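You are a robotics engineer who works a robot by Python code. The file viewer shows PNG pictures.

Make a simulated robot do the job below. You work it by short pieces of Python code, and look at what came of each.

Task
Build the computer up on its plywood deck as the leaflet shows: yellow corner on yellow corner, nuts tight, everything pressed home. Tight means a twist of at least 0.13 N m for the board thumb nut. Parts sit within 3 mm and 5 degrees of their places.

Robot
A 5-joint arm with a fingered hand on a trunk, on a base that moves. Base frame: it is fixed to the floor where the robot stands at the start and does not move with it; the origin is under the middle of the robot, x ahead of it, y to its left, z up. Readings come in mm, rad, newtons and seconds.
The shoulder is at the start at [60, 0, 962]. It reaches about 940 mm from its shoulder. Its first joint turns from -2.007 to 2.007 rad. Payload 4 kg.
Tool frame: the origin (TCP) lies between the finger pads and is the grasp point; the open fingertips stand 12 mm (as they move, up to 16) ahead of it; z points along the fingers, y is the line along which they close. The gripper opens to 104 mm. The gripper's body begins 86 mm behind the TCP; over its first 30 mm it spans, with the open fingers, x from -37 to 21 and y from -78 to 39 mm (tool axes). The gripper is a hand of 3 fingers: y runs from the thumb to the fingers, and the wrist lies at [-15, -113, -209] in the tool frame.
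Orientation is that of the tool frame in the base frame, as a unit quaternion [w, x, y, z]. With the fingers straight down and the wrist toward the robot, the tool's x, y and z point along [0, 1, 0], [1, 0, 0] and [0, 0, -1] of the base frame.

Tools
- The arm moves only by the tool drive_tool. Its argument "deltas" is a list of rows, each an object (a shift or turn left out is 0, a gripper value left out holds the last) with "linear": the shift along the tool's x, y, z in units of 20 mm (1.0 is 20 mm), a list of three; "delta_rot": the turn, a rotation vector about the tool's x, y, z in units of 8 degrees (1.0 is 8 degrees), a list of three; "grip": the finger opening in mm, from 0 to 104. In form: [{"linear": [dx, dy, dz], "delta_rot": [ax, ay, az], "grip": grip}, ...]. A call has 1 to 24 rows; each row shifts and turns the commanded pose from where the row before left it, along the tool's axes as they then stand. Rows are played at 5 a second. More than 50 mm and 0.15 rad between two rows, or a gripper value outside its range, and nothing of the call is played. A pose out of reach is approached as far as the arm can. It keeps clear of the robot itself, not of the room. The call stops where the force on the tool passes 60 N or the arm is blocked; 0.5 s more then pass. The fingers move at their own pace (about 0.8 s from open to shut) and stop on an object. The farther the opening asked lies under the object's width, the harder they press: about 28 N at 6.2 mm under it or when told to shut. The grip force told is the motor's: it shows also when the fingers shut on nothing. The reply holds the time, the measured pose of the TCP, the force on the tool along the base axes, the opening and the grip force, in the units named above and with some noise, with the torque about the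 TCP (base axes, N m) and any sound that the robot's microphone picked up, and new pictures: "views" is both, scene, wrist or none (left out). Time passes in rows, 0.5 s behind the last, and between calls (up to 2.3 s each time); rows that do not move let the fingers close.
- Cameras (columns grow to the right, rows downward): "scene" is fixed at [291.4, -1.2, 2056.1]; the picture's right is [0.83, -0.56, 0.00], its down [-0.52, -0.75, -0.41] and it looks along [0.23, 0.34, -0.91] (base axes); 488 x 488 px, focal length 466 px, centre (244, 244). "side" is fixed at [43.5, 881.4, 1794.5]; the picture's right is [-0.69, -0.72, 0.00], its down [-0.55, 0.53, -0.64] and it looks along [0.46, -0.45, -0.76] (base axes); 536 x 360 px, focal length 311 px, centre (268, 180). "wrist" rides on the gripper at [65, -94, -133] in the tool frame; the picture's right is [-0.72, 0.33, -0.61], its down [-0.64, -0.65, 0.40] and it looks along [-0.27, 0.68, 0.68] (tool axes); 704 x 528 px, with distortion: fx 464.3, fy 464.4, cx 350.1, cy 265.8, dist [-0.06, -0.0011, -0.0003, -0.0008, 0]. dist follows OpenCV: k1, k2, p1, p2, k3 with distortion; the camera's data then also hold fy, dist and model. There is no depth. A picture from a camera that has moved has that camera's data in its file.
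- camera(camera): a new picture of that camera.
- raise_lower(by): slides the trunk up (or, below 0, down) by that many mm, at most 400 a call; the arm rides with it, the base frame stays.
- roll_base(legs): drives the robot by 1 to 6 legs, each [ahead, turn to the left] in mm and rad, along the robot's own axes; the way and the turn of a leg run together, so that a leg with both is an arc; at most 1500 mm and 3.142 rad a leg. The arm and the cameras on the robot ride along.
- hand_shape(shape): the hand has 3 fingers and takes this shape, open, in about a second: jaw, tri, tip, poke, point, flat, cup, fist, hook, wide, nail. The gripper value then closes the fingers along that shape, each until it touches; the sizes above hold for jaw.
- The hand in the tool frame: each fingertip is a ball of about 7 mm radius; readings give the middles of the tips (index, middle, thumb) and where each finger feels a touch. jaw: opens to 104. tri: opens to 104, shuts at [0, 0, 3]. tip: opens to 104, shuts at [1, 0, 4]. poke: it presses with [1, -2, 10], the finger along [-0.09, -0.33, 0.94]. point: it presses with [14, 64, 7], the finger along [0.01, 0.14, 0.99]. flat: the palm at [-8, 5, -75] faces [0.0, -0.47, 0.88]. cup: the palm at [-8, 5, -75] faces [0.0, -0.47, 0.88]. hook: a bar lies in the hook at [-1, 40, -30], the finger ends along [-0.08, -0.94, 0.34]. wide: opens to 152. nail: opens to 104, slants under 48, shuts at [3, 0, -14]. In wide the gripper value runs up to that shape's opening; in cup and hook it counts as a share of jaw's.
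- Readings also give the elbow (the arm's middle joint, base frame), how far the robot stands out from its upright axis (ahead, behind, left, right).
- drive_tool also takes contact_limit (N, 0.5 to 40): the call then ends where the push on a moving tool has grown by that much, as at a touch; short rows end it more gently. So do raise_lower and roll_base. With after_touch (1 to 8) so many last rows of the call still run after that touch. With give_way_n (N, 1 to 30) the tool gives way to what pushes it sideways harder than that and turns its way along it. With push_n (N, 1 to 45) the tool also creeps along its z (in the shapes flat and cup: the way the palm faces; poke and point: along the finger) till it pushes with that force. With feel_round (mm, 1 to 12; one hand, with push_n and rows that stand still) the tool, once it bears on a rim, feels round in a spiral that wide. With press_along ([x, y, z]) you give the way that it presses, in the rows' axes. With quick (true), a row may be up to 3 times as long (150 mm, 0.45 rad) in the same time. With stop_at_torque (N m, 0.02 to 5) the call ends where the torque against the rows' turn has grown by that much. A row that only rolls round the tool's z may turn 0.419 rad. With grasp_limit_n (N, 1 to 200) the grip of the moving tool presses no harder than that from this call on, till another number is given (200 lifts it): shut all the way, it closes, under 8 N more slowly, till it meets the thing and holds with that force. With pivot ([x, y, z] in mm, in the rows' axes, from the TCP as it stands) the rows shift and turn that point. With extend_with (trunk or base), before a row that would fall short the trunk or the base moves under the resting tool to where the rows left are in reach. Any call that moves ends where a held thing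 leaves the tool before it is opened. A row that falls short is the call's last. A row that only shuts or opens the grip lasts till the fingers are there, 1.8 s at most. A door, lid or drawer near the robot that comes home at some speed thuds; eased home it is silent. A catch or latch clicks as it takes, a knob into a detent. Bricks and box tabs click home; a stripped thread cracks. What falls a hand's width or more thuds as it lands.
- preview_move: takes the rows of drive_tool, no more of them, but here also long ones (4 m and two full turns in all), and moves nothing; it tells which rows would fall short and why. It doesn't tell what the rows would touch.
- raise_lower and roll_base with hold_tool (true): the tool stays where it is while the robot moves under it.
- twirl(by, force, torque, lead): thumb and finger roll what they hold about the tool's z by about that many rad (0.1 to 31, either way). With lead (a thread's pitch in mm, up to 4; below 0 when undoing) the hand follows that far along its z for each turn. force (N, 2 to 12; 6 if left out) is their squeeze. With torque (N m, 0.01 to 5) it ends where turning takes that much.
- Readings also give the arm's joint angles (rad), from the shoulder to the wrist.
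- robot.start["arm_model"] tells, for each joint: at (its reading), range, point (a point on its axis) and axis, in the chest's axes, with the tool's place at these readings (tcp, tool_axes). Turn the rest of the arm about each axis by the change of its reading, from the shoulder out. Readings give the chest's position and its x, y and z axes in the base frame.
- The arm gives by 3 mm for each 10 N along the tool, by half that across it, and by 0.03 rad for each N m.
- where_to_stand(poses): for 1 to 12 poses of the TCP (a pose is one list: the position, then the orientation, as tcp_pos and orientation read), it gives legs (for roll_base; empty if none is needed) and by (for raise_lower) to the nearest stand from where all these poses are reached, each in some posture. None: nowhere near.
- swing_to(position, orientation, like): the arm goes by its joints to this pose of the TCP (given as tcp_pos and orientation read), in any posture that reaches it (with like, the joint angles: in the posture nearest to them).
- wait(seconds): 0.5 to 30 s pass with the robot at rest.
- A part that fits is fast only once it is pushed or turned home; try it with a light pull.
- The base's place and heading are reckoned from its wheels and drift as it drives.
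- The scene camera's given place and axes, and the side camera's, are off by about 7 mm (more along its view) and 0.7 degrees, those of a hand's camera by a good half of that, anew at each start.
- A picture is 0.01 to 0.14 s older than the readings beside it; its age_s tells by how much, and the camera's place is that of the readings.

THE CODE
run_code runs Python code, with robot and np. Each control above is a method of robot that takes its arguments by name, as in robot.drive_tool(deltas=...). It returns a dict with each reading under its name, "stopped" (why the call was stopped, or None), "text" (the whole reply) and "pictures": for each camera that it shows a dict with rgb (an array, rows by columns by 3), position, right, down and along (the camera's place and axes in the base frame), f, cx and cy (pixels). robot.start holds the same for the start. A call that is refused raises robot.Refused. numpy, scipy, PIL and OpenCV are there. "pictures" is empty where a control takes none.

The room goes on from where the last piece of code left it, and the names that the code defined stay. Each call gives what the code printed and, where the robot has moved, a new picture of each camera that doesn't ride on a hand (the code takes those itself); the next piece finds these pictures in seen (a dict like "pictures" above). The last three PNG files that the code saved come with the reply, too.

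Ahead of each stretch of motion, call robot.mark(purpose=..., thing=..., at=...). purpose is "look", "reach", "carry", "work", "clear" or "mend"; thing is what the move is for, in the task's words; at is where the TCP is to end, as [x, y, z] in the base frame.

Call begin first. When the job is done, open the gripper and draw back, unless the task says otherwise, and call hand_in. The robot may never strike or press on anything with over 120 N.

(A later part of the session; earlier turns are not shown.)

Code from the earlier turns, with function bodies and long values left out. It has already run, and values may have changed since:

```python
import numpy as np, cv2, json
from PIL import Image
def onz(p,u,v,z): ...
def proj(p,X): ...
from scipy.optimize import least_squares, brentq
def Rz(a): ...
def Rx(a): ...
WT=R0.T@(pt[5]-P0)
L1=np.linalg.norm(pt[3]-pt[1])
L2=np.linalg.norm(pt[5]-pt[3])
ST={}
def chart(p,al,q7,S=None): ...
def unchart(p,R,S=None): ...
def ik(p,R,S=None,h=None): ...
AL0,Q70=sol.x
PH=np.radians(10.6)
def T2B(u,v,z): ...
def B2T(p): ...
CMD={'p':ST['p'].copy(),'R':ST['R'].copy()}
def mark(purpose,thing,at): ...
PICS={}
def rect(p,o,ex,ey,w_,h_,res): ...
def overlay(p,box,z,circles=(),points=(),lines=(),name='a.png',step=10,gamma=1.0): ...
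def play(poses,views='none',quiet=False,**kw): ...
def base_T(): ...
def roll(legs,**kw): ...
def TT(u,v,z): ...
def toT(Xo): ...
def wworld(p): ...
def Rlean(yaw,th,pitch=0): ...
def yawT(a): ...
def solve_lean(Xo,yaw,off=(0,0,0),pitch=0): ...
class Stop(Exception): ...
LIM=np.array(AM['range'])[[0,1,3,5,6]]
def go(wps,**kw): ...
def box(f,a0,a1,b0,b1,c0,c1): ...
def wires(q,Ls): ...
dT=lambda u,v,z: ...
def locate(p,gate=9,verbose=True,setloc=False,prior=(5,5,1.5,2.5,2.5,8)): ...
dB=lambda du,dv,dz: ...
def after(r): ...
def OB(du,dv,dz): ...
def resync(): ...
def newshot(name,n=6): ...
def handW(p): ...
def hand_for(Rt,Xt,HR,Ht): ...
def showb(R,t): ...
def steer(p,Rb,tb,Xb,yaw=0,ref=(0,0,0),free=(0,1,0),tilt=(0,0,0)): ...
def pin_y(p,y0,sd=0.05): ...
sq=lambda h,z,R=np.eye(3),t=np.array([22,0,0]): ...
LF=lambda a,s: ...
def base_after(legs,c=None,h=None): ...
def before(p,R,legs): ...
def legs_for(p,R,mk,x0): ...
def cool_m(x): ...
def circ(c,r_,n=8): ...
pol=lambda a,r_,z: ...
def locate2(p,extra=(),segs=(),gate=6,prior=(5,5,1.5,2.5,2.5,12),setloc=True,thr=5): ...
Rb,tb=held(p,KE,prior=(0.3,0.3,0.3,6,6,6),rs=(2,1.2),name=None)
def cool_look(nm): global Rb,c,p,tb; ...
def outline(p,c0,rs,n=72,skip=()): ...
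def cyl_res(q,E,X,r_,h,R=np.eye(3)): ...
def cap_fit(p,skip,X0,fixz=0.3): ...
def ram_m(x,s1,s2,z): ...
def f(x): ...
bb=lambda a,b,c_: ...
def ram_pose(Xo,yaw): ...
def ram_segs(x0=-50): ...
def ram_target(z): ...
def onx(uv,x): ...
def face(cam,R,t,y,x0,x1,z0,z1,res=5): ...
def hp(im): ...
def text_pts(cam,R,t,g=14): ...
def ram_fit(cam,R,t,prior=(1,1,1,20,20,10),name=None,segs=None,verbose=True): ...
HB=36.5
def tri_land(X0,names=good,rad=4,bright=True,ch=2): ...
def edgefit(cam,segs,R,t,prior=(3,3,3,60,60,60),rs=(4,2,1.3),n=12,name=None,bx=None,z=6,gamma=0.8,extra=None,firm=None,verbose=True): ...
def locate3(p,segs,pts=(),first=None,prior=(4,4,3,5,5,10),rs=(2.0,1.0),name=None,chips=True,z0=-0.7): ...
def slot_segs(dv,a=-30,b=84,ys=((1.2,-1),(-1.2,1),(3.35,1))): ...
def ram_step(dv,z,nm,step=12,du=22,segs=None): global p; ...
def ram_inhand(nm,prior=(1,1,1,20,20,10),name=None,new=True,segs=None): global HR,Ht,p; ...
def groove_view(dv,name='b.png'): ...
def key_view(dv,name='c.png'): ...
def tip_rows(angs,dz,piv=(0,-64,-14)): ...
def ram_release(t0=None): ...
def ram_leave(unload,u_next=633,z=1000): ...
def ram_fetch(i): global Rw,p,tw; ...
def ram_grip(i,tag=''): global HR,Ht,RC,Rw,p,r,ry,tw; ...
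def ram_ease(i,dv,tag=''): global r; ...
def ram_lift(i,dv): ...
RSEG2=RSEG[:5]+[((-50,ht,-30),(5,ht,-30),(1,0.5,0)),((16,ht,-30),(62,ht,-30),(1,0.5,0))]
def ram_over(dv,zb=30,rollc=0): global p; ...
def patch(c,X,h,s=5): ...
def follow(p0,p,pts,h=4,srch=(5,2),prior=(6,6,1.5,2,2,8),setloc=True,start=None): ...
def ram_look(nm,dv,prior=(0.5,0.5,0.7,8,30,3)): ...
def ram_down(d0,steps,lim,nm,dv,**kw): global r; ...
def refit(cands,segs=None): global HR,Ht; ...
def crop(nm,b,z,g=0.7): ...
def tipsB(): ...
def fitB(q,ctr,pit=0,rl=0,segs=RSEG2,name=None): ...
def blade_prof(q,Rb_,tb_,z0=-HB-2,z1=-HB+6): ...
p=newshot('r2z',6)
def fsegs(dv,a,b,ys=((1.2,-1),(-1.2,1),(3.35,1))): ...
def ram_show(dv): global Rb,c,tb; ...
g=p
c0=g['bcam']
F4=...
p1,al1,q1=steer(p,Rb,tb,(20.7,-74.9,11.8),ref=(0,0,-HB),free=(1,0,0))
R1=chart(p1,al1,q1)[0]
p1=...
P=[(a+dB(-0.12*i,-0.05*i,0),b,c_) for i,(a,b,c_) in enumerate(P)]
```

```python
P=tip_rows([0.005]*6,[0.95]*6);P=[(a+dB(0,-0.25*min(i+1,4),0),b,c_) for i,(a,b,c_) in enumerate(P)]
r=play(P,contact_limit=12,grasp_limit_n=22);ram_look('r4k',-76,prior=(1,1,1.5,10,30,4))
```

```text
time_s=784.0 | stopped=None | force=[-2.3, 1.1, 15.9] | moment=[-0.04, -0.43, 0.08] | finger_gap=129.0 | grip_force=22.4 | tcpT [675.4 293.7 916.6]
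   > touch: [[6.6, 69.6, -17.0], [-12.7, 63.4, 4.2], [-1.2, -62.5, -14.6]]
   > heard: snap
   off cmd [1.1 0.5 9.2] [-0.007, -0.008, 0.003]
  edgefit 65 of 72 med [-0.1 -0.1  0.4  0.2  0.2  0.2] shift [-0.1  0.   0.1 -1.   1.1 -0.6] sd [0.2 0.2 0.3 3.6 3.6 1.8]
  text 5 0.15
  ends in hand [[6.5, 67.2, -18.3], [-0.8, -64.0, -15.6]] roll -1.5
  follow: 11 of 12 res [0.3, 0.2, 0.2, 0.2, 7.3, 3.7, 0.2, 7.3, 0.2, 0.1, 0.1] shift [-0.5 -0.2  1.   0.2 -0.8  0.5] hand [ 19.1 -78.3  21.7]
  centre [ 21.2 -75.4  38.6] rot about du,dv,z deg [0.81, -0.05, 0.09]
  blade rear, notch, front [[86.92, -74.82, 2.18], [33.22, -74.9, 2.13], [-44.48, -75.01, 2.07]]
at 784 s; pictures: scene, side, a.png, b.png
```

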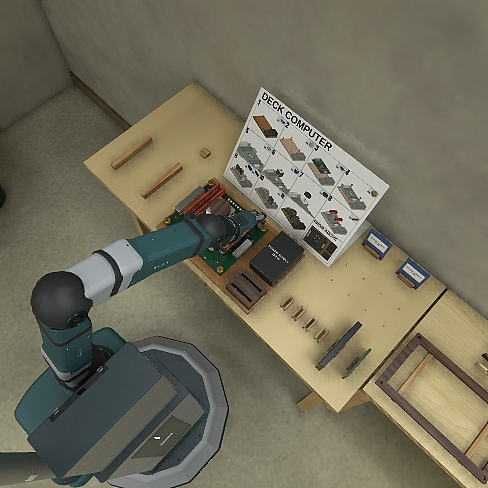

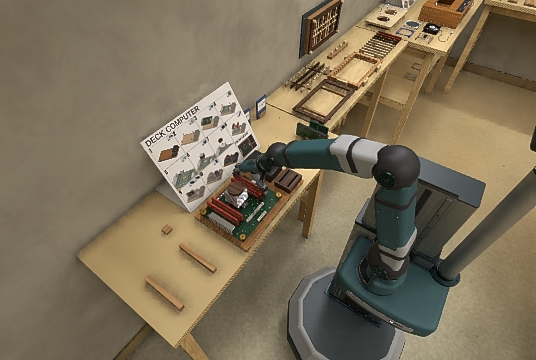

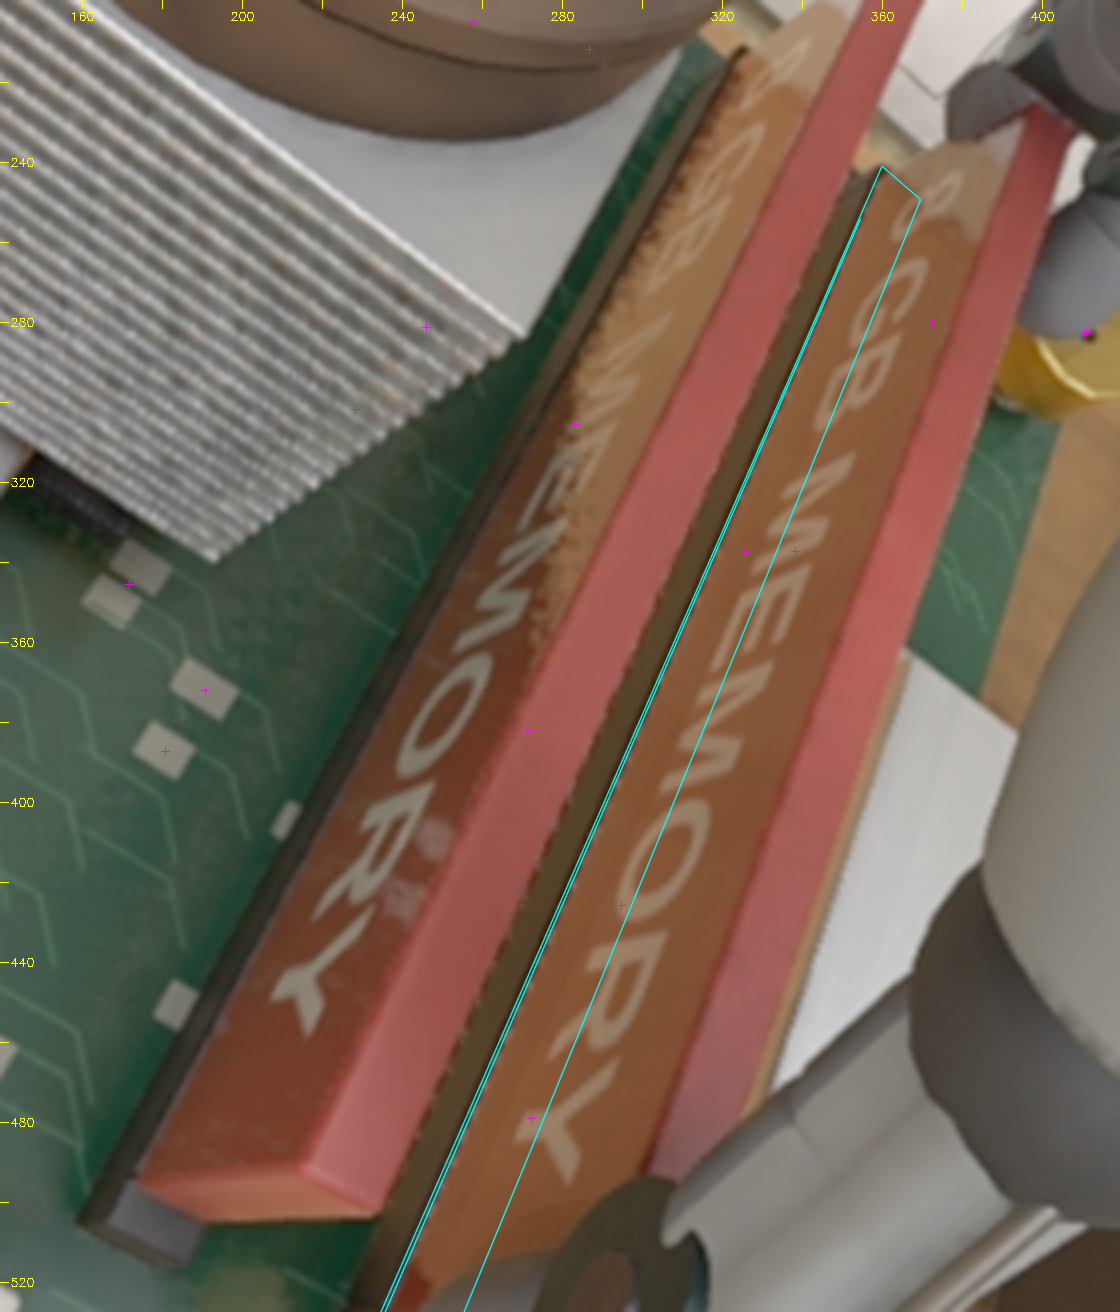

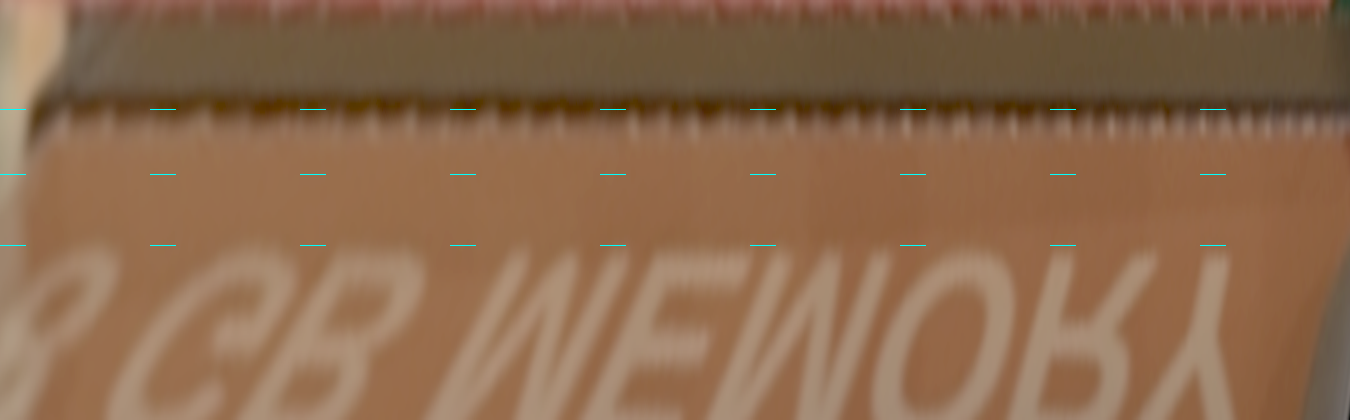

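```python
mark('clear','memory stick',CMD['p']+[0,0,90])
p1=CMD['p']+[0,0,8];R1=chart(p1,AL0,unchart(CMD['p'],CMD['R'])[1])[0]
play([(p1,R1,122),(p1+[0,0,2],R1,146),(p1+[0,0,3],R1,146)],quiet=True);t0=toT(CMD['p'])
go([(p1+[0,0,32],AL0,0),(TT(625,t0[1]+1,1005),AL0,0)],step=40,grip=146,quiet=True)
p=newshot('pci0',10);locate(p)
Image.fromarray(cv2.resize(p['rgb'],None,fx=2,fy=2,interpolation=cv2.INTER_LANCZOS4)).save('a.png')
```

```text
located with 12 chips, rms 0.05 shift [ 0.7  0.4  1.5 -2.9  1.3 -3.2] hand [-23.7 -77.2 112.5]
at 786 s; pictures: scene, side, a.png
```

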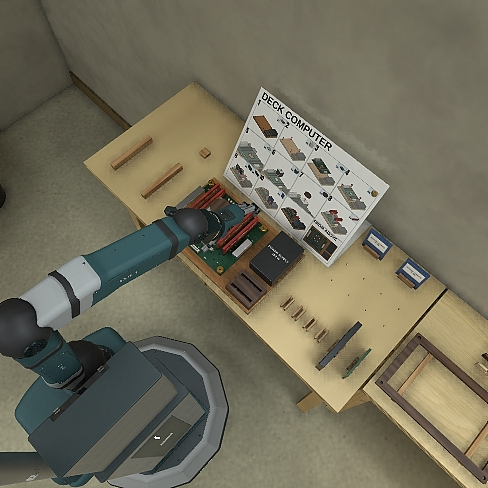

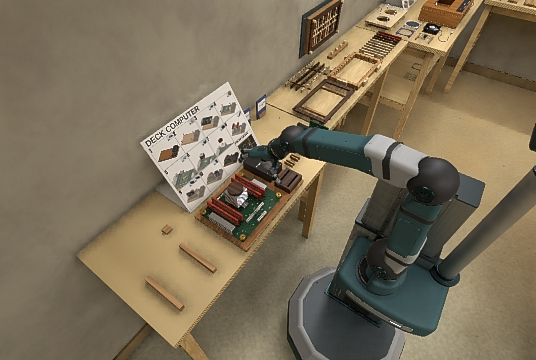

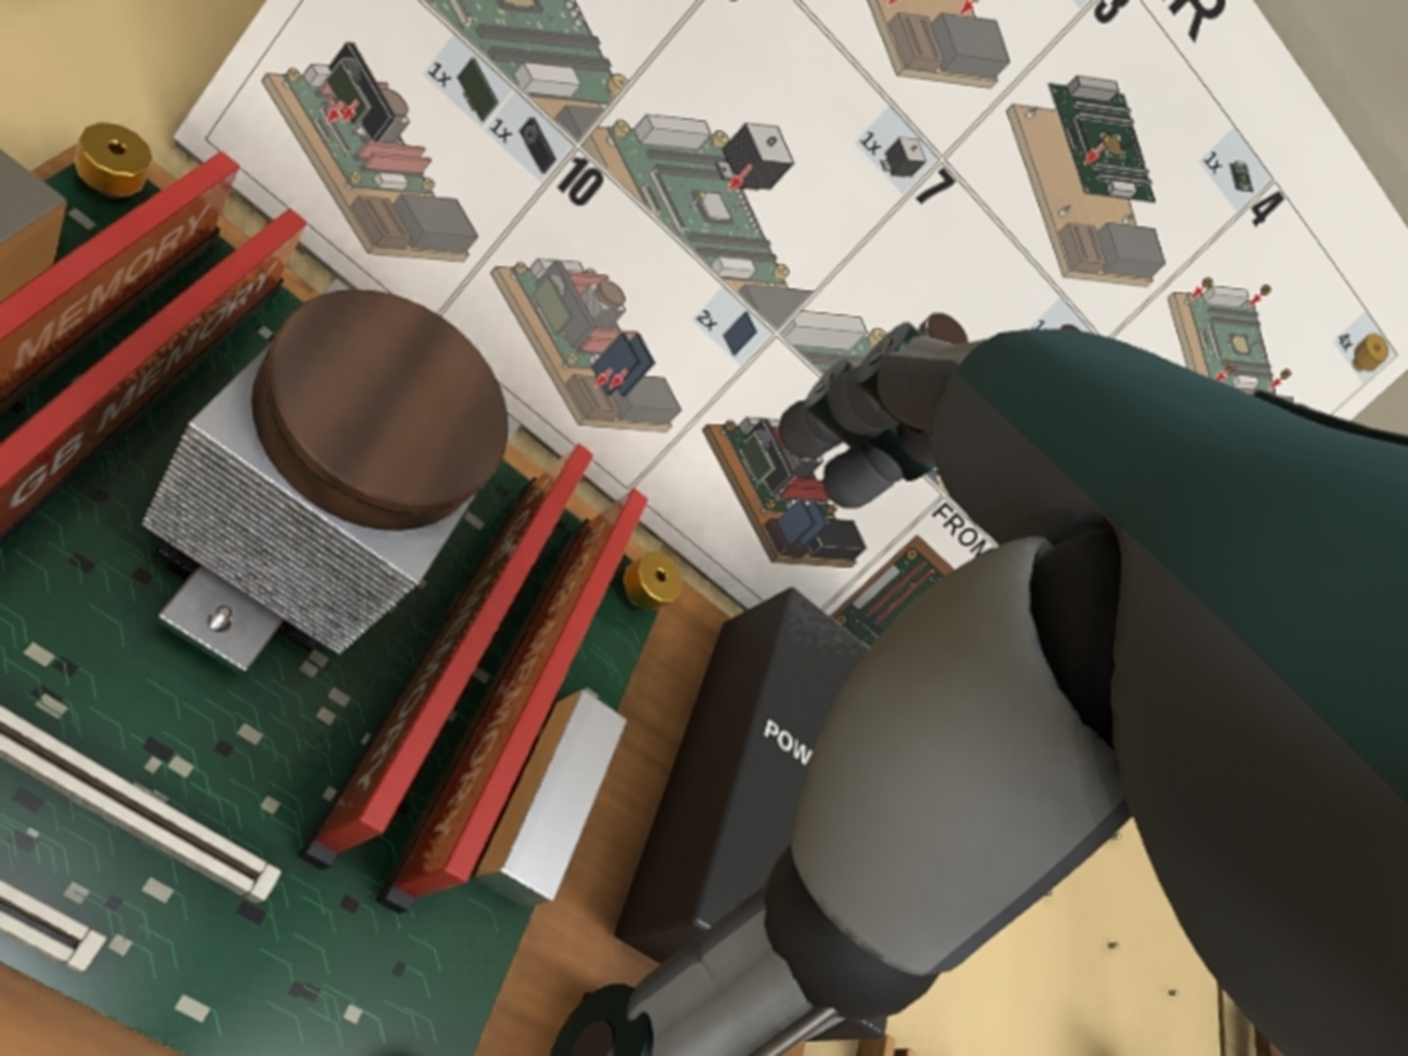

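```python
print(list(PICS.keys()))
overlay(PICS['sp4a'],(120,40,380,340),4,step=20,gamma=0.7,name='a.png')
overlay(PICS['co1'],(260,190,460,380),6,step=20,gamma=0.6,name='b.png')
```

```text
['leaf1', 'leaf2', 'sp3a', 'sp3b', 't0', 't1', 't2', 'sp3c', 'sp3d', 'sp3e', 'sBRa', 'sBRb', 'sBRc', 'sp4a', 'st1', 'sp1a', 'sp1b', 'sBLa', 'sBLb', 'sBLc', 'tipopen', 'sp2a', 'sp2b', 'sp2c', 'sFLa', 'sFLb', 'sp4b', 'sp4c', 'sp4d', 'sFRa', 'sFRb', 'sFRc', 'io1', 'io2', 'io3', 'io4', 'io5', 'io6', 'io7', 'io8', 'io9', 'io10', 'io11', 'io12', 'io13', 'io14', 'io15', 'io16', 'nut2a', 'nut2b', 'nFRa', 'nFRb', 'nFRc', 'nFRd', 'nFRe', 'nFRf', 'nFRg', 'nFRh', 'nFRi', 'nFRj', 'nFRk', 'nFRl', 'nFRm', 'nFRn', 'nFRo', 'nFRp', 'nFRq', 'nFRr', 'tmp', 'n2a', 'n2b', 'n2b2', 'n2c', 'n2d', 'n2e', 'n2f', 'n2g', 'n3a', 'n3b', 'n3b1', 'n3c', 'n3d', 'n3e', 'n3e2', 'n3e3', 'n3e4', 'n3e5', 'n3f', 'n3g', 'tmp2', 'n4a', 'n4b', 'n4b1', 'n4b2', 'n4b3', 'n4c', 'n4d', 'n4e', 'n4f', 'n4g', 'n4g4', 'n4g5', 'n4h', 'n4g6', 'cpu1', 'cpu2', 'cpu3', 'cpu4', 'cpu5', 'cpu6', 'cpu7', 'cpu8', 'cpu9', 'cpu10', 'cpu11', 'cpu12', 'co1', 'co2', 'co3', 'co4', 'co5', 'co6', 'co7', 'co8', 'co9', 'cap1', 'cap2', 'cap3', 'cap4', 'cap5', 'cap6', 'wide0', 'r1a', 'r1b', 'r1c', 'r1d', 'r1e', 'r1f', 'r1g', 'r1h', 'r1i', 'r1j', 'r1k', 'r1l', 'r1m', 'r1n', 'r2a', 'r2b', 'r2x', 'r2bx', 'r2cx', 'r2dx', 'r2f', 'r2g', 'r2h', 'r2i', 'r2j', 'r2k', 'r2l', 'r2m', 'r2n', 'r2o', 'r2p', 'r2q', 'r2r', 'r2s', 'r2t', 'r2u', 'r2v', 'r2w', 'r2y', 'r2z', 'r3a', 'r3b', 'r3c', 'r3d', 'r3f', 'r3g', 'r3h', 'r3i', 'r3j', 'r3k', 'r3l', 'r3m', 'r4a', 'r4b', 'r4c', 'r4d', 'r4f', 'r4g', 'r4h', 'r4i', 'r4j', 'r4k', 'pci0']
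at 786 s; pictures: a.png, b.png
```

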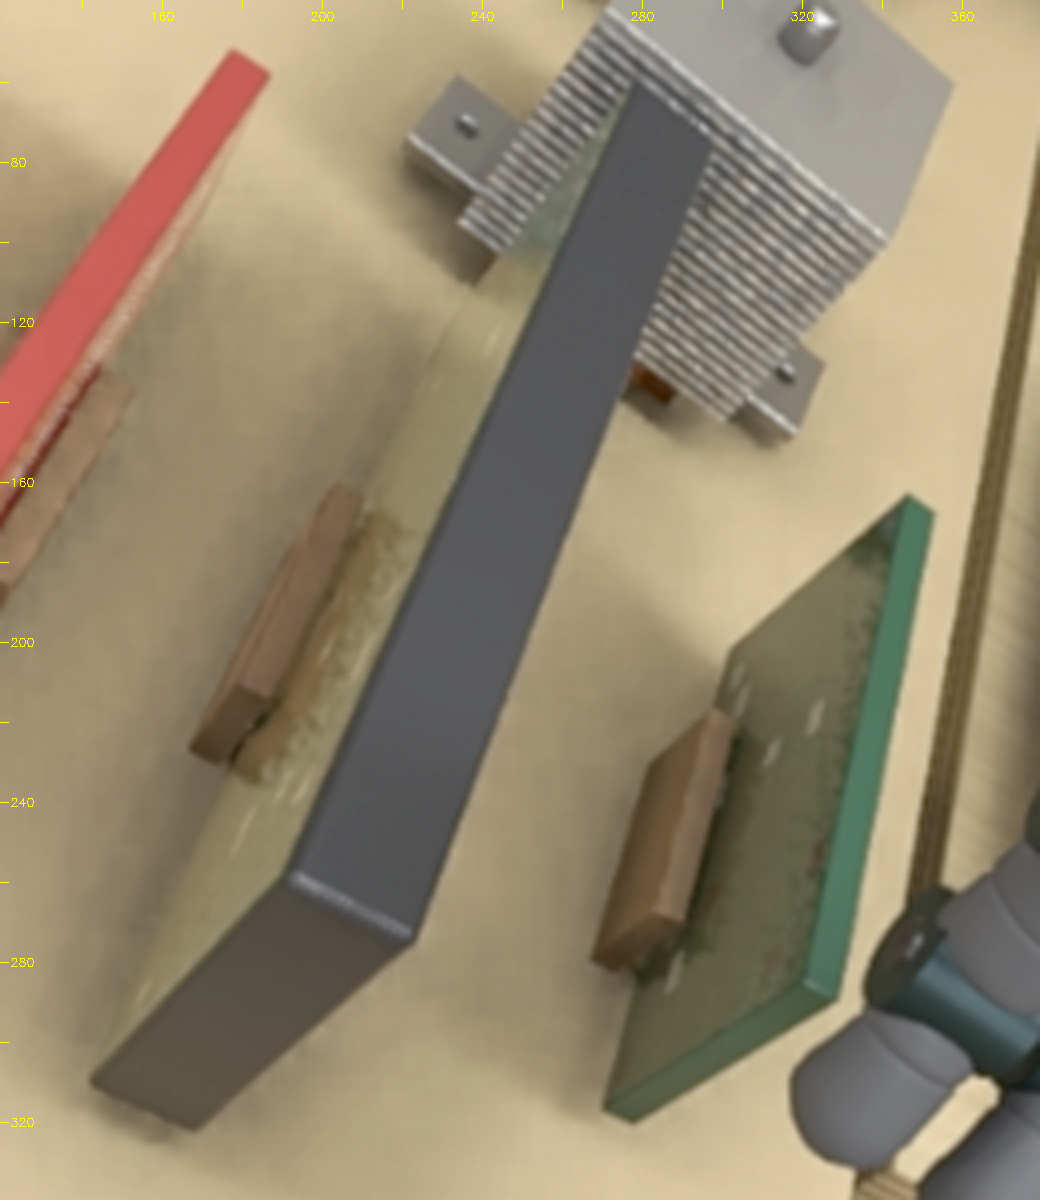

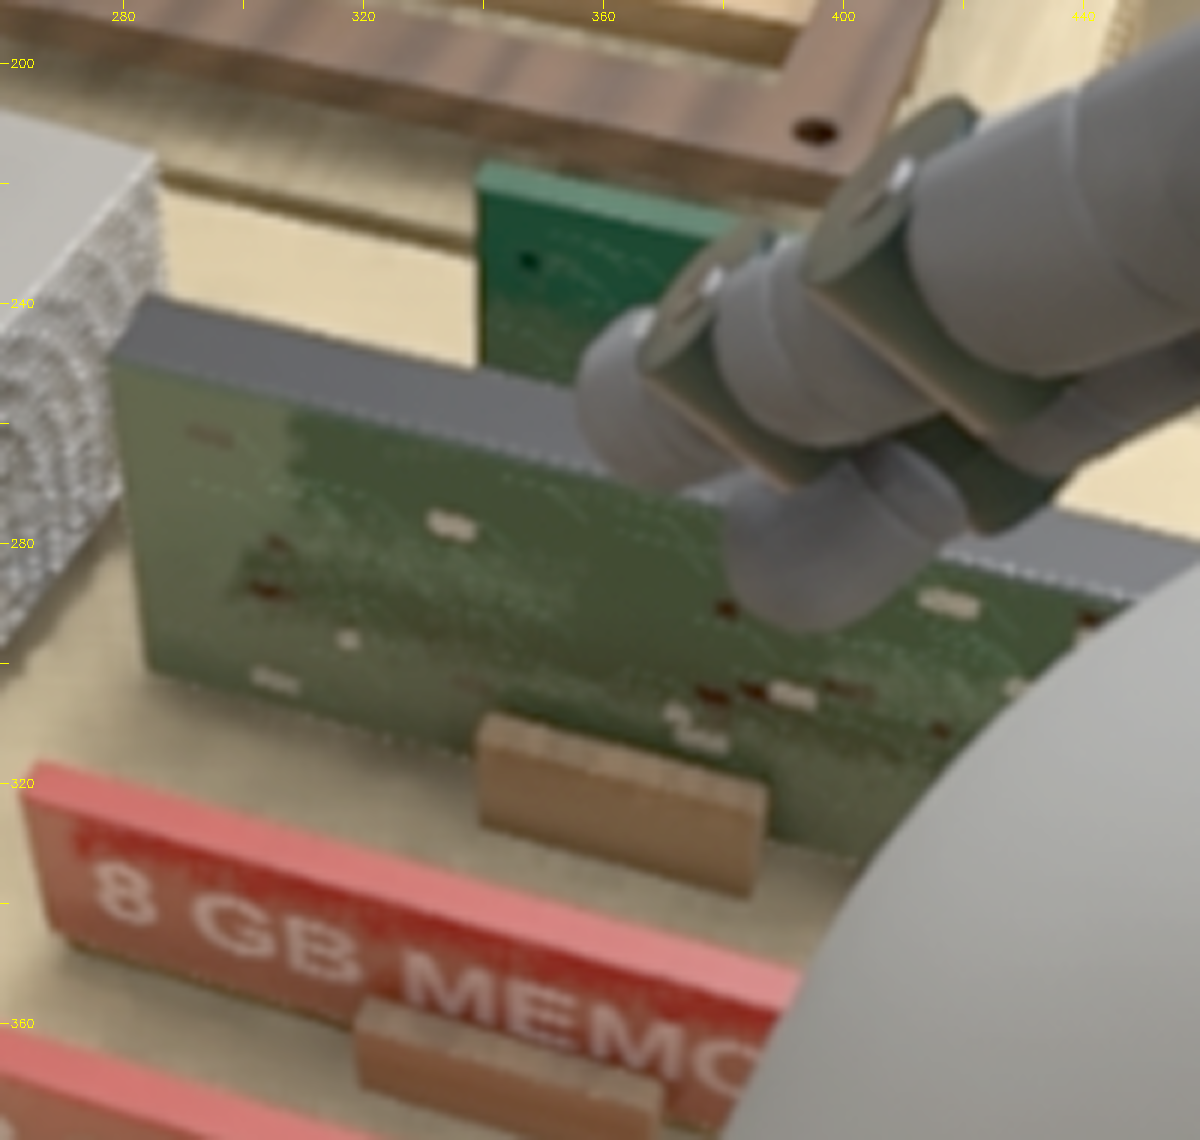

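```python
q=wworld(PICS['sp4a'])
def boxfit(q,obs,x0,zb=867.5):
    def pts(x): 
        R=Rz(PH+x[2]/1000)@Rx(x[3]/1000);return [T2B(x[0],x[1],zb)+R@(np.array(s)*[x[4]/2,x[5]/2,x[6]]) for s,_ in obs]
    s=least_squares(lambda x:np.r_[(proj(q,np.array(pts(x)))-[uv for _,uv in obs]).ravel(),x[3]/40],x0);print(np.round(s.x,1),np.round(s.fun,1));return s.x
NETx=boxfit(q,[((1,1,1),(347,163.2)),((1,-1,1),(353,167.5)),((-1,1,1),(321,285.7)),((-1,-1,1),(328.8,289)),((-1,1,0),(270.5,316)),((-1,-1,0),(277.5,320)),((1,1,0),(302,202.5))],[630,-124,0,0,92,4,50])
GPUx=boxfit(q,[((1,1,1),(278.5,59.5)),((1,-1,1),(298,73.5)),((-1,1,1),(192.5,258)),((-1,-1,1),(222.7,274)),((-1,1,0),(142,310)),((-1,-1,0),(168,322.3))],[630,-68,0,0,150,13,60])
for n,X in[('n3c',0)]: pass
T=[]
for n in PICS:
    if 'bcam' not in PICS[n]: continue
    c=PICS[n]['bcam'];ok=[]
    for X in [(-86,25,7),(-86,-25,7),(-57,47,7),(-57,-47,7)]:
        uv=proj(c,X);d=np.array(X)-c['position'];ok.append(int(d@c['along']>0.65*np.linalg.norm(d) and 5<uv[0]<699 and 5<uv[1]<523))
    if sum(ok)>=3: T.append((n,ok,np.round(c['position']).tolist()))
for t_ in T: print(t_)
```

```text
[ 631.6 -127.    -6.8   22.9   90.8    4.7   48.6] [-0.1  0.2 -0.2  0.2  0.2 -0.8 -0.1  0.2 -0.   0.6 -0.   0.1  0.2 -0.4  0.6]
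[632.  -67.   -4.3  20.1 145.8  13.3  60.7] [ 0.3 -0.3 -0.3  0.3 -0.3  0.   0.2 -0.1  0.   0.4  0.1 -0.3  0.5]
('nFRa', [1, 1, 1, 1], [-200.0, -80.0, 177.0])
('nFRb', [1, 1, 1, 1], [-196.0, -80.0, 164.0])
('nFRc', [1, 1, 1, 1], [-196.0, -81.0, 159.0])
('nFRd', [1, 1, 1, 1], [-199.0, -80.0, 154.0])
('nFRe', [1, 1, 1, 1], [-199.0, -80.0, 152.0])
('nFRf', [1, 1, 1, 1], [-198.0, -80.0, 151.0])
('nFRg', [1, 1, 1, 1], [-198.0, -80.0, 148.0])
('nFRh', [1, 1, 1, 1], [-189.0, -77.0, 155.0])
('nFRi', [1, 1, 1, 1], [-198.0, -80.0, 151.0])
('nFRj', [1, 1, 1, 1], [-197.0, -80.0, 148.0])
('nFRk', [1, 1, 1, 1], [-178.0, -83.0, 163.0])
('nFRl', [1, 1, 0, 1], [-178.0, -89.0, 164.0])
('nFRn', [1, 1, 1, 1], [-230.0, -106.0, 119.0])
('nFRo', [1, 1, 1, 1], [-171.0, -80.0, 165.0])
('nFRp', [1, 1, 1, 1], [-199.0, -78.0, 165.0])
('nFRq', [1, 1, 1, 1], [-199.0, -79.0, 148.0])
('nFRr', [1, 1, 1, 1], [-199.0, -78.0, 148.0])
('cpu6', [1, 1, 1, 1], [-126.0, -69.0, 90.0])
('cpu7', [1, 1, 1, 1], [-126.0, -70.0, 85.0])
('cpu8', [1, 1, 1, 1], [-127.0, -69.0, 86.0])
('cpu9', [1, 1, 1, 1], [-131.0, -71.0, 84.0])
('cpu10', [1, 1, 1, 1], [-134.0, -71.0, 85.0])
('cpu11', [1, 1, 1, 1], [-135.0, -71.0, 83.0])
('cpu12', [1, 1, 1, 1], [-138.0, -81.0, 140.0])
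at 786 s; pictures: none, as the robot has not moved
```

```python
def slotmap(n,z,du0=-48,du1=-96,dv0=54,dv1=-54,s=12):
    c=PICS[n]['bcam'];im=rect(c,np.array([du0,dv0,z]),np.array([0,-1.,0]),np.array([-1.,0,0]),dv0-dv1,du0-du1,s);im=(255*(im/255.)**1.0).astype(np.uint8).copy()
    for v in range(-50,51,5):
        x=int((dv0-v)*s);cv2.line(im,(x,0),(x,8),(255,255,0));cv2.putText(im,str(v),(x-8,20),0,0.4,(255,255,0))
    for u in range(du1+1,du0,2):
        y=int((du0-u)*s);cv2.line(im,(0,y),(8,y),(255,255,0));cv2.putText(im,str(u),(10,y+4),0,0.4,(255,255,0))
    cv2.putText(im,n,(1200,300),0,0.7,(0,255,255),2)
    return im
Image.fromarray(np.vstack([slotmap('cpu12',7),slotmap('cpu8',7)])).save('a.png')
Image.fromarray(np.vstack([slotmap('nFRb',7),slotmap('pci0',7)])).save('b.png')
Image.fromarray(np.vstack([slotmap('n4d',7),slotmap('co9',7)])).save('c.png')
for n in['cpu12','cpu8','nFRb','pci0','n4d','co9']: print(n,PICS[n]['bcam']['position'])
```

```text
cpu12 [-137.8  -80.6  140.4]
cpu8 [-127.   -69.5   85.6]
nFRb [-196.4  -80.3  164.3]
pci0 [-113.7   -3.3  247.4]
n4d [-197.6   88.9  161.5]
co9 [-70.9 -50.1 203.7]
at 786 s; pictures: a.png, b.png, c.png
```

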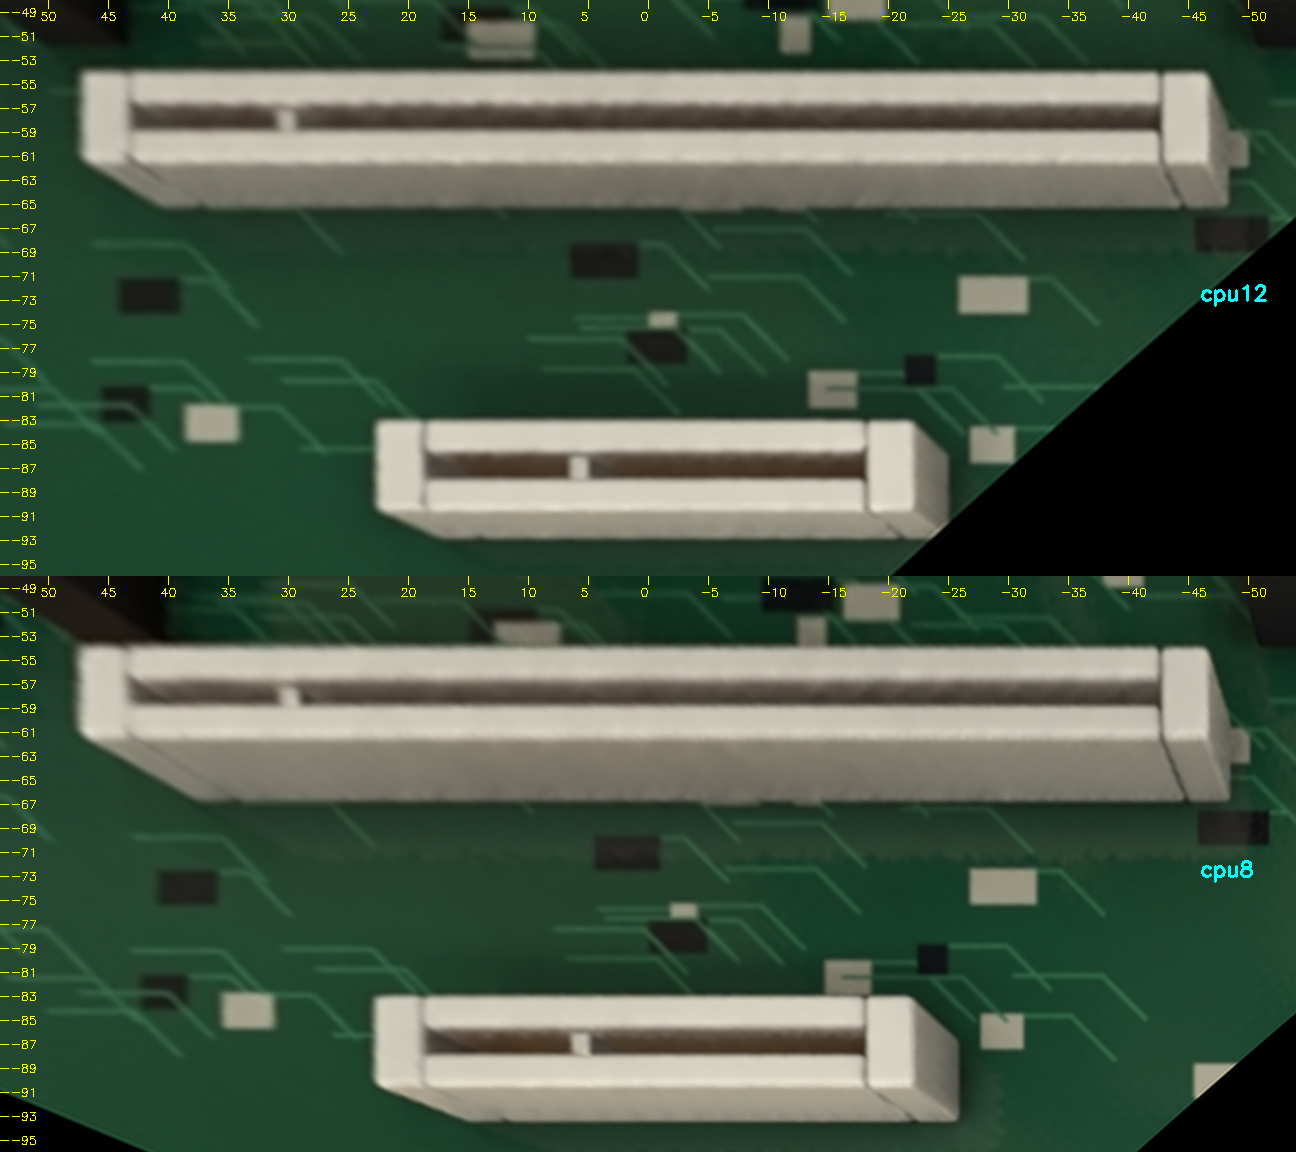

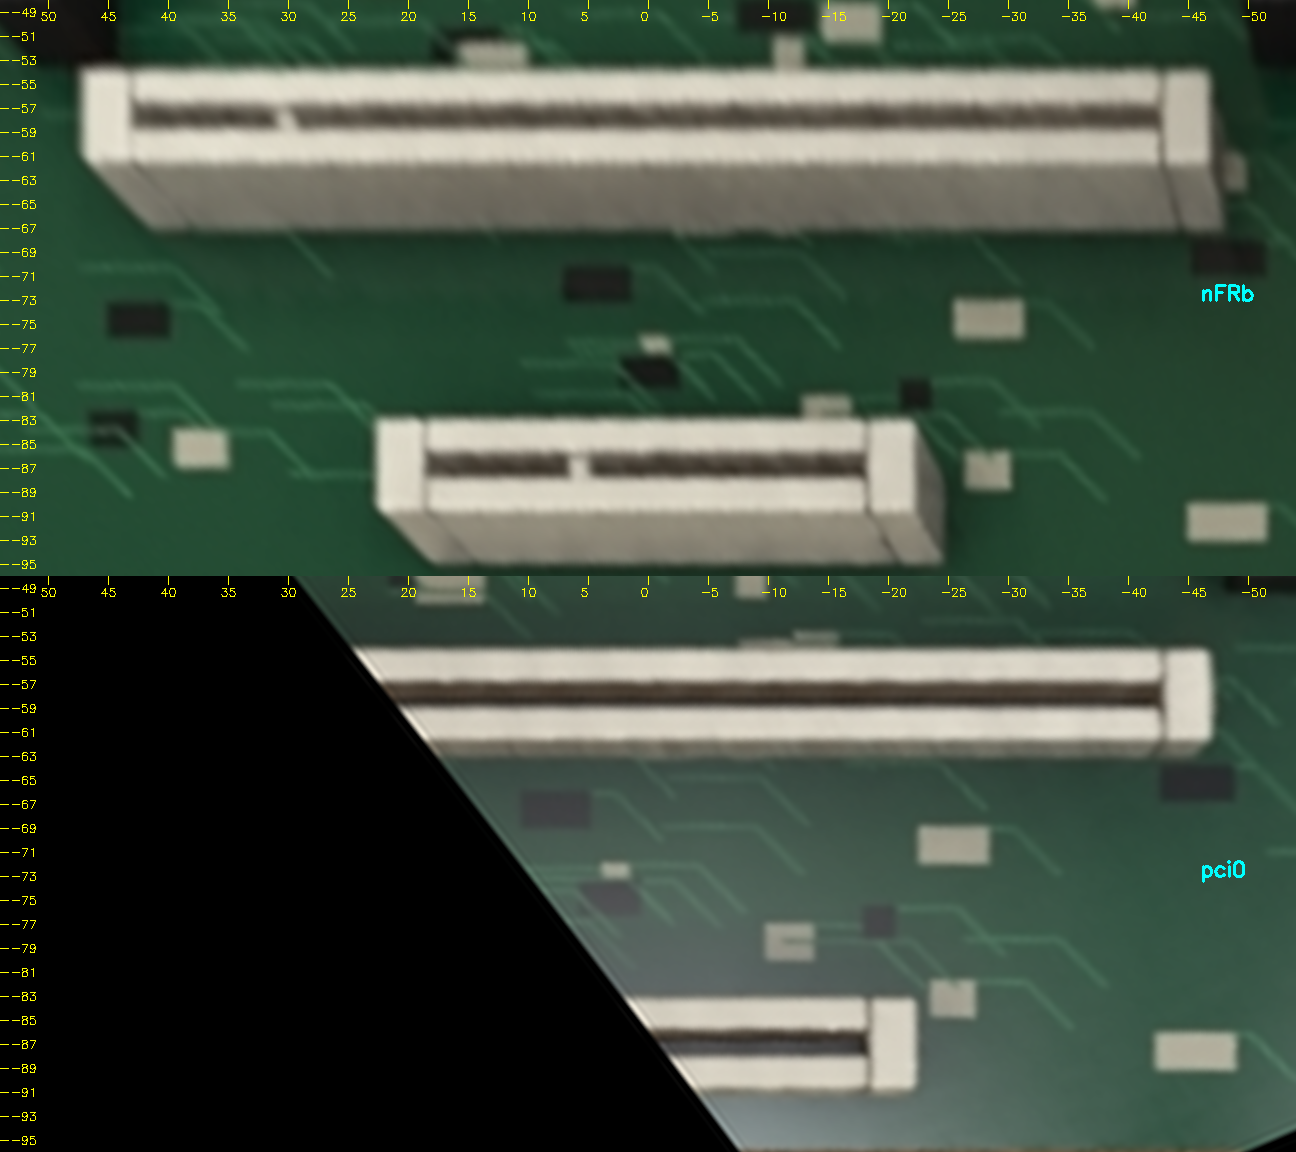

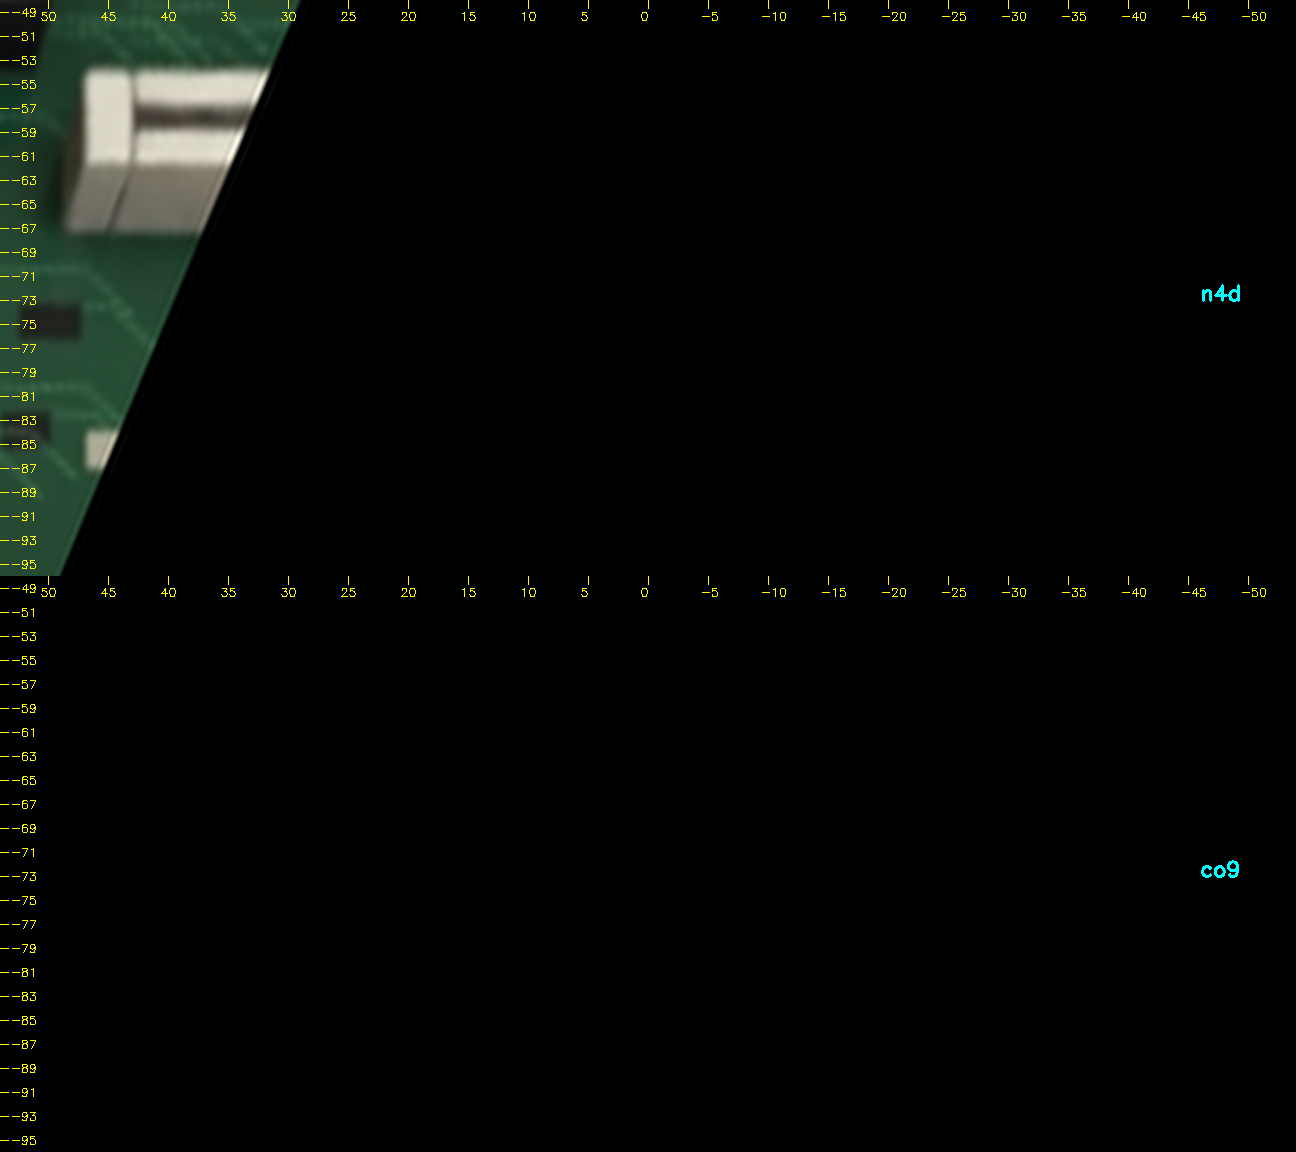

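```python
print(np.round(LIM,2),L1,L2,WT,toT(ST['S']),base_T())
def stand(p,R,uS,hd):
    "shoulder on the line u=uS from which p,R is reached"
    f=lambda v:unchart(p,R,TT(uS,v,ST['S'][2]))[2]
    W=toT(p+R@WT);vs=np.linspace(W[1]-900,W[1]+900,181);y=[f(v) for v in vs];k=[i for i in range(180) if y[i]*y[i+1]<0][0]
    v=brentq(f,vs[k],vs[k+1]);S=TT(uS,v,ST['S'][2]);j=ik(p,R,S,yawT(hd));Wv=p+R@WT-S
    return round(v),round(np.degrees(unchart(p,R,S)[3]-yawT(0)),1),round(np.linalg.norm(Wv)),None if j is None else np.round(j[:5],2).tolist()
for th in(-32,-35,-38,-41,-44):
    t=np.radians(th)
    for nm,Xp,Xq in[('net',TT(631,-127,906),OB(-86.75,0,46)),('gpu',TT(632,-67,918),OB(-57.75,0,58))]:
        print(th,nm,'pick',stand(Xp,Rlean(yawT(90),t),170,90),'place',stand(Xq,Rlean(yawT(0.64),t),185,72))
R=Rlean(yawT(90),np.radians(-38));print(np.round(Rz(-yawT(0))@R,2))
sd=seen['side'];c_=lambda u,v:proj(sd,T2B(u,v,0))
L=[np.array([c_(165+286*np.cos(a),v0+286*np.sin(a)) for a in np.linspace(0,2*np.pi,30)]) for v0 in(275,-700)]
overlay(sd,(200,0,536,360),3.5,lines=L,step=20,gamma=0.7)
```

```text
[[-1.9  1.9]
 [-0.3  2.7]
 [ 0.   2.6]
 [-2.   2. ]
 [-3.   3. ]] 341.38355262080216 356.5882499466296 [ -15.1 -113.5 -209.2] [158.  327.8 962.7] (np.float64(165.30463669908008), np.float64(274.98450335570755), np.float64(88.57220039717554))
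-32 net pick (-757, np.float64(54.9), 644, [0.61, 0.85, 1.01, 0.45, -0.8]) place (667, np.float64(-34.5), 357, [1.86, -0.09, 2.28, 0.12, -0.8])
-32 gpu pick (-698, np.float64(54.9), 648, [0.61, 0.85, 0.98, 0.49, -0.8]) place (687, np.float64(-34.5), 394, [1.86, -0.0, 2.16, 0.16, -0.8])
-35 net pick (-705, np.float64(52.7), 596, [0.65, 0.69, 1.31, 0.28, -0.86]) place (691, np.float64(-36.6), 362, [1.9, -0.05, 2.27, 0.07, -0.86])
-35 gpu pick (-646, np.float64(52.7), 601, [0.65, 0.69, 1.28, 0.31, -0.86]) place (713, np.float64(-36.6), 400, [1.9, 0.03, 2.14, 0.12, -0.86])
-38 net pick (-662, np.float64(50.8), 556, [0.69, 0.58, 1.51, 0.16, -0.91]) place (714, np.float64(-38.6), 368, [1.93, -0.02, 2.25, 0.02, -0.91])
-38 gpu pick (-603, np.float64(50.8), 561, [0.69, 0.57, 1.49, 0.19, -0.91]) place (738, np.float64(-38.6), 406, [1.93, 0.06, 2.11, 0.07, -0.91])
-41 net pick (-625, np.float64(49.0), 522, [0.72, 0.5, 1.67, 0.05, -0.97]) place (737, np.float64(-40.4), 373, [1.96, 0.02, 2.23, -0.03, -0.97])
-41 gpu pick (-567, np.float64(49.0), 526, [0.72, 0.49, 1.65, 0.08, -0.97]) place (762, np.float64(-40.4), 413, [1.96, 0.1, 2.09, 0.03, -0.97])
-44 net pick (-595, np.float64(47.3), 493, [0.74, 0.44, 1.79, -0.05, -1.01]) place (759, np.float64(-42.0), 378, [1.99, 0.05, 2.21, -0.08, -1.01])
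-44 gpu pick (-536, np.float64(47.3), 497, [0.74, 0.42, 1.77, -0.01, -1.01]) place (785, np.float64(-42.0), 419, [1.99, 0.14, 2.07, -0.02, -1.01])
[[-0.8 -0.   0.6]
 [-0.   1.   0. ]
 [-0.6  0.  -0.8]]
at 786 s; pictures: a.png
```

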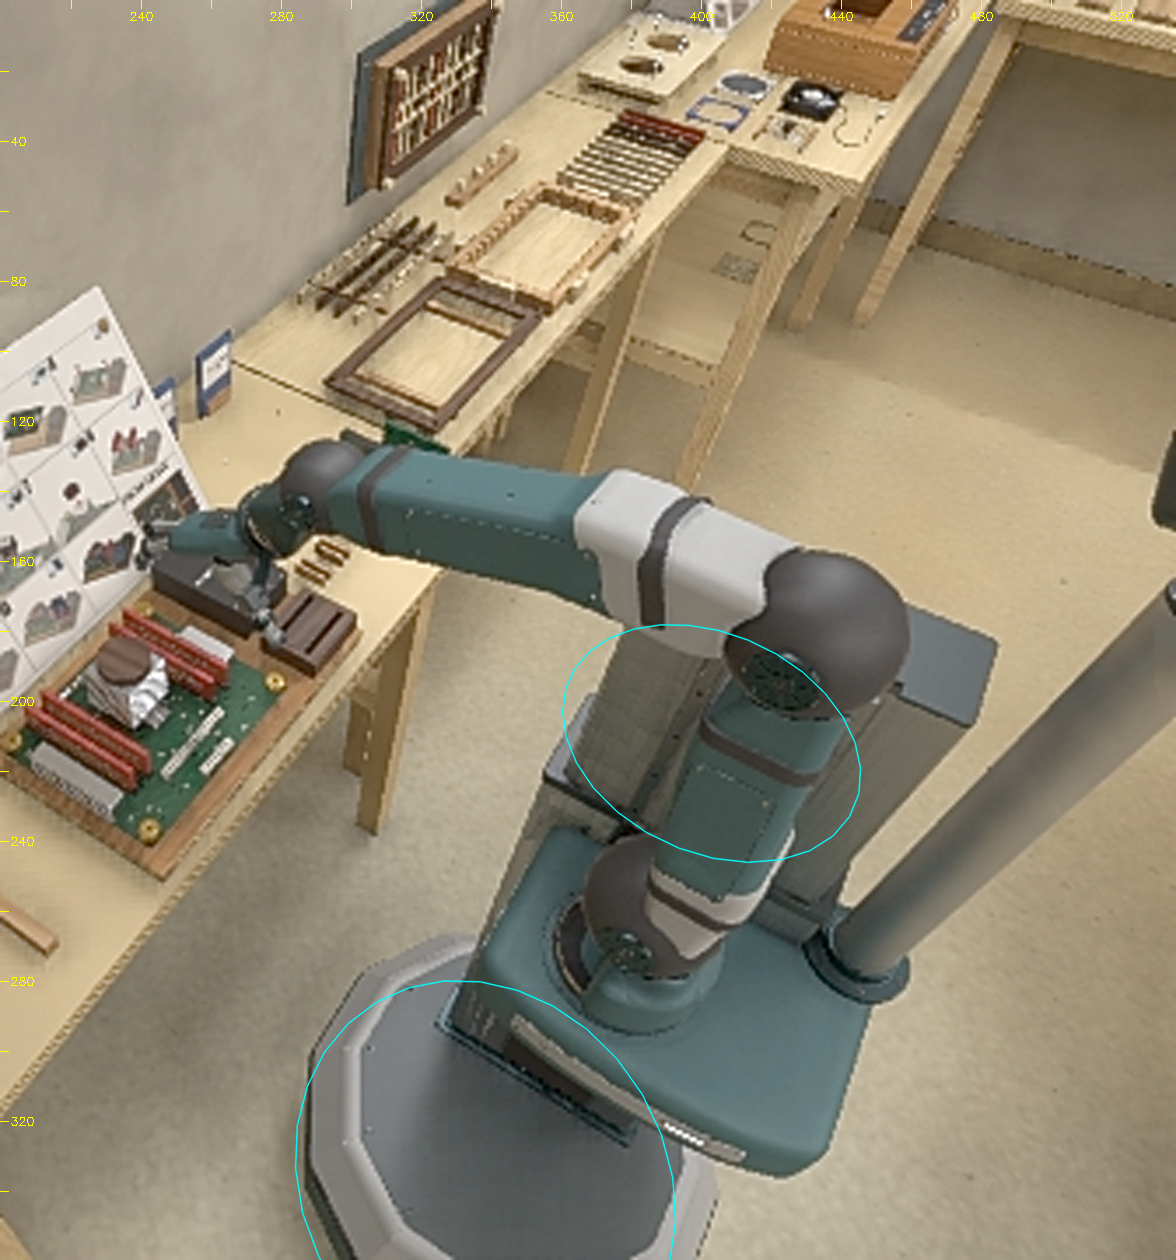

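```python
print(B2T(onz(sd,395,136,0)),B2T(onz(sd,366,136,0)))
TH=np.radians(-36)
pN=TT(631,-127,985);RN=Rlean(yawT(90),TH)
mark('reach','network card',TT(631,-127,906))
after(robot.hand_shape(shape='jaw'));resync()
legs=legs_for(pN,RN,lambda s:[(s,np.radians(4.2))],-1000)
r=roll(legs)
if r['stopped']: raise Stop(r['stopped'])
pN,RN,al,q7,th=solve_lean(pN,yawT(90));print('lean',np.degrees(th))
t0=toT(CMD['p'])
go([(TT(625,(t0[1]-127)/2,1015),(al+AL0)/2,q7/2),(pN+dT(0,-25,12),al,q7*0.97),(pN,al,q7)],step=45,grip=26)
p=newshot('net1',10);q=wworld(p)
def cardbox(R,t,L,T_,H): return box(lambda a,b,c_:t+R@[a,b,c_],-L/2,L/2,-T_/2,T_/2,-H,0)
NET=(90.8,4.7,48.6);GPU=(145.8,13.3,60.7)
overlay(p,(0,0,704,528),2,step=20,gamma=0.8,lines=wires(q,cardbox(Rz(PH),T2B(631.6,-127,916.1),*NET)+cardbox(Rz(PH),T2B(632,-67,928.2),*GPU)))
```

```text
[  481.3 -1405.2     0. ] [  683.6 -1261.2     0. ]
time_s=787.2 | stopped=None | force=[-0.5, -0.1, 0.0] | moment=[-0.01, 0.01, -0.03] | finger_gap=99.3 | grip_force=0.0 | tcpT [ 633.3  295.5 1006.5]
legs [[-960.255, 0.073]] base [ 222.  -690.2  962.7] 95.8 joints [ 0.8  0.4  1.6  0.3 -0.9  0. ]
time_s=792.1 | stopped=None | force=[-0.4, -0.2, 0.1] | moment=[0.02, -0.01, -0.02] | finger_gap=103.9 | grip_force=0.1 | tcpT [ 648.2 -638.7 1008.2]
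   base [ 182.7 -700.6   93.6] shoulder [ 178.9 -640.7  961.6] odo [312.5, -654.3, 1.822] stands [286.0, 286.0, 326.0, 543.0] off cmd [ 1.9 -0.3  3.1] [-0.003, -0.001, -0.0]
lean -34.34020992728755
time_s=796.0 | stopped=None | force=[0.2, 0.0, -0.1] | moment=[-0.02, -0.01, 0.0] | finger_gap=23.1 | grip_force=0.0 | tcpT [ 616.6 -145.2  987.4]
   off cmd [ 1.8 -0.6  2.4] [-0.002, 0.003, -0.003]
at 796 s; pictures: scene, side, a.png
```

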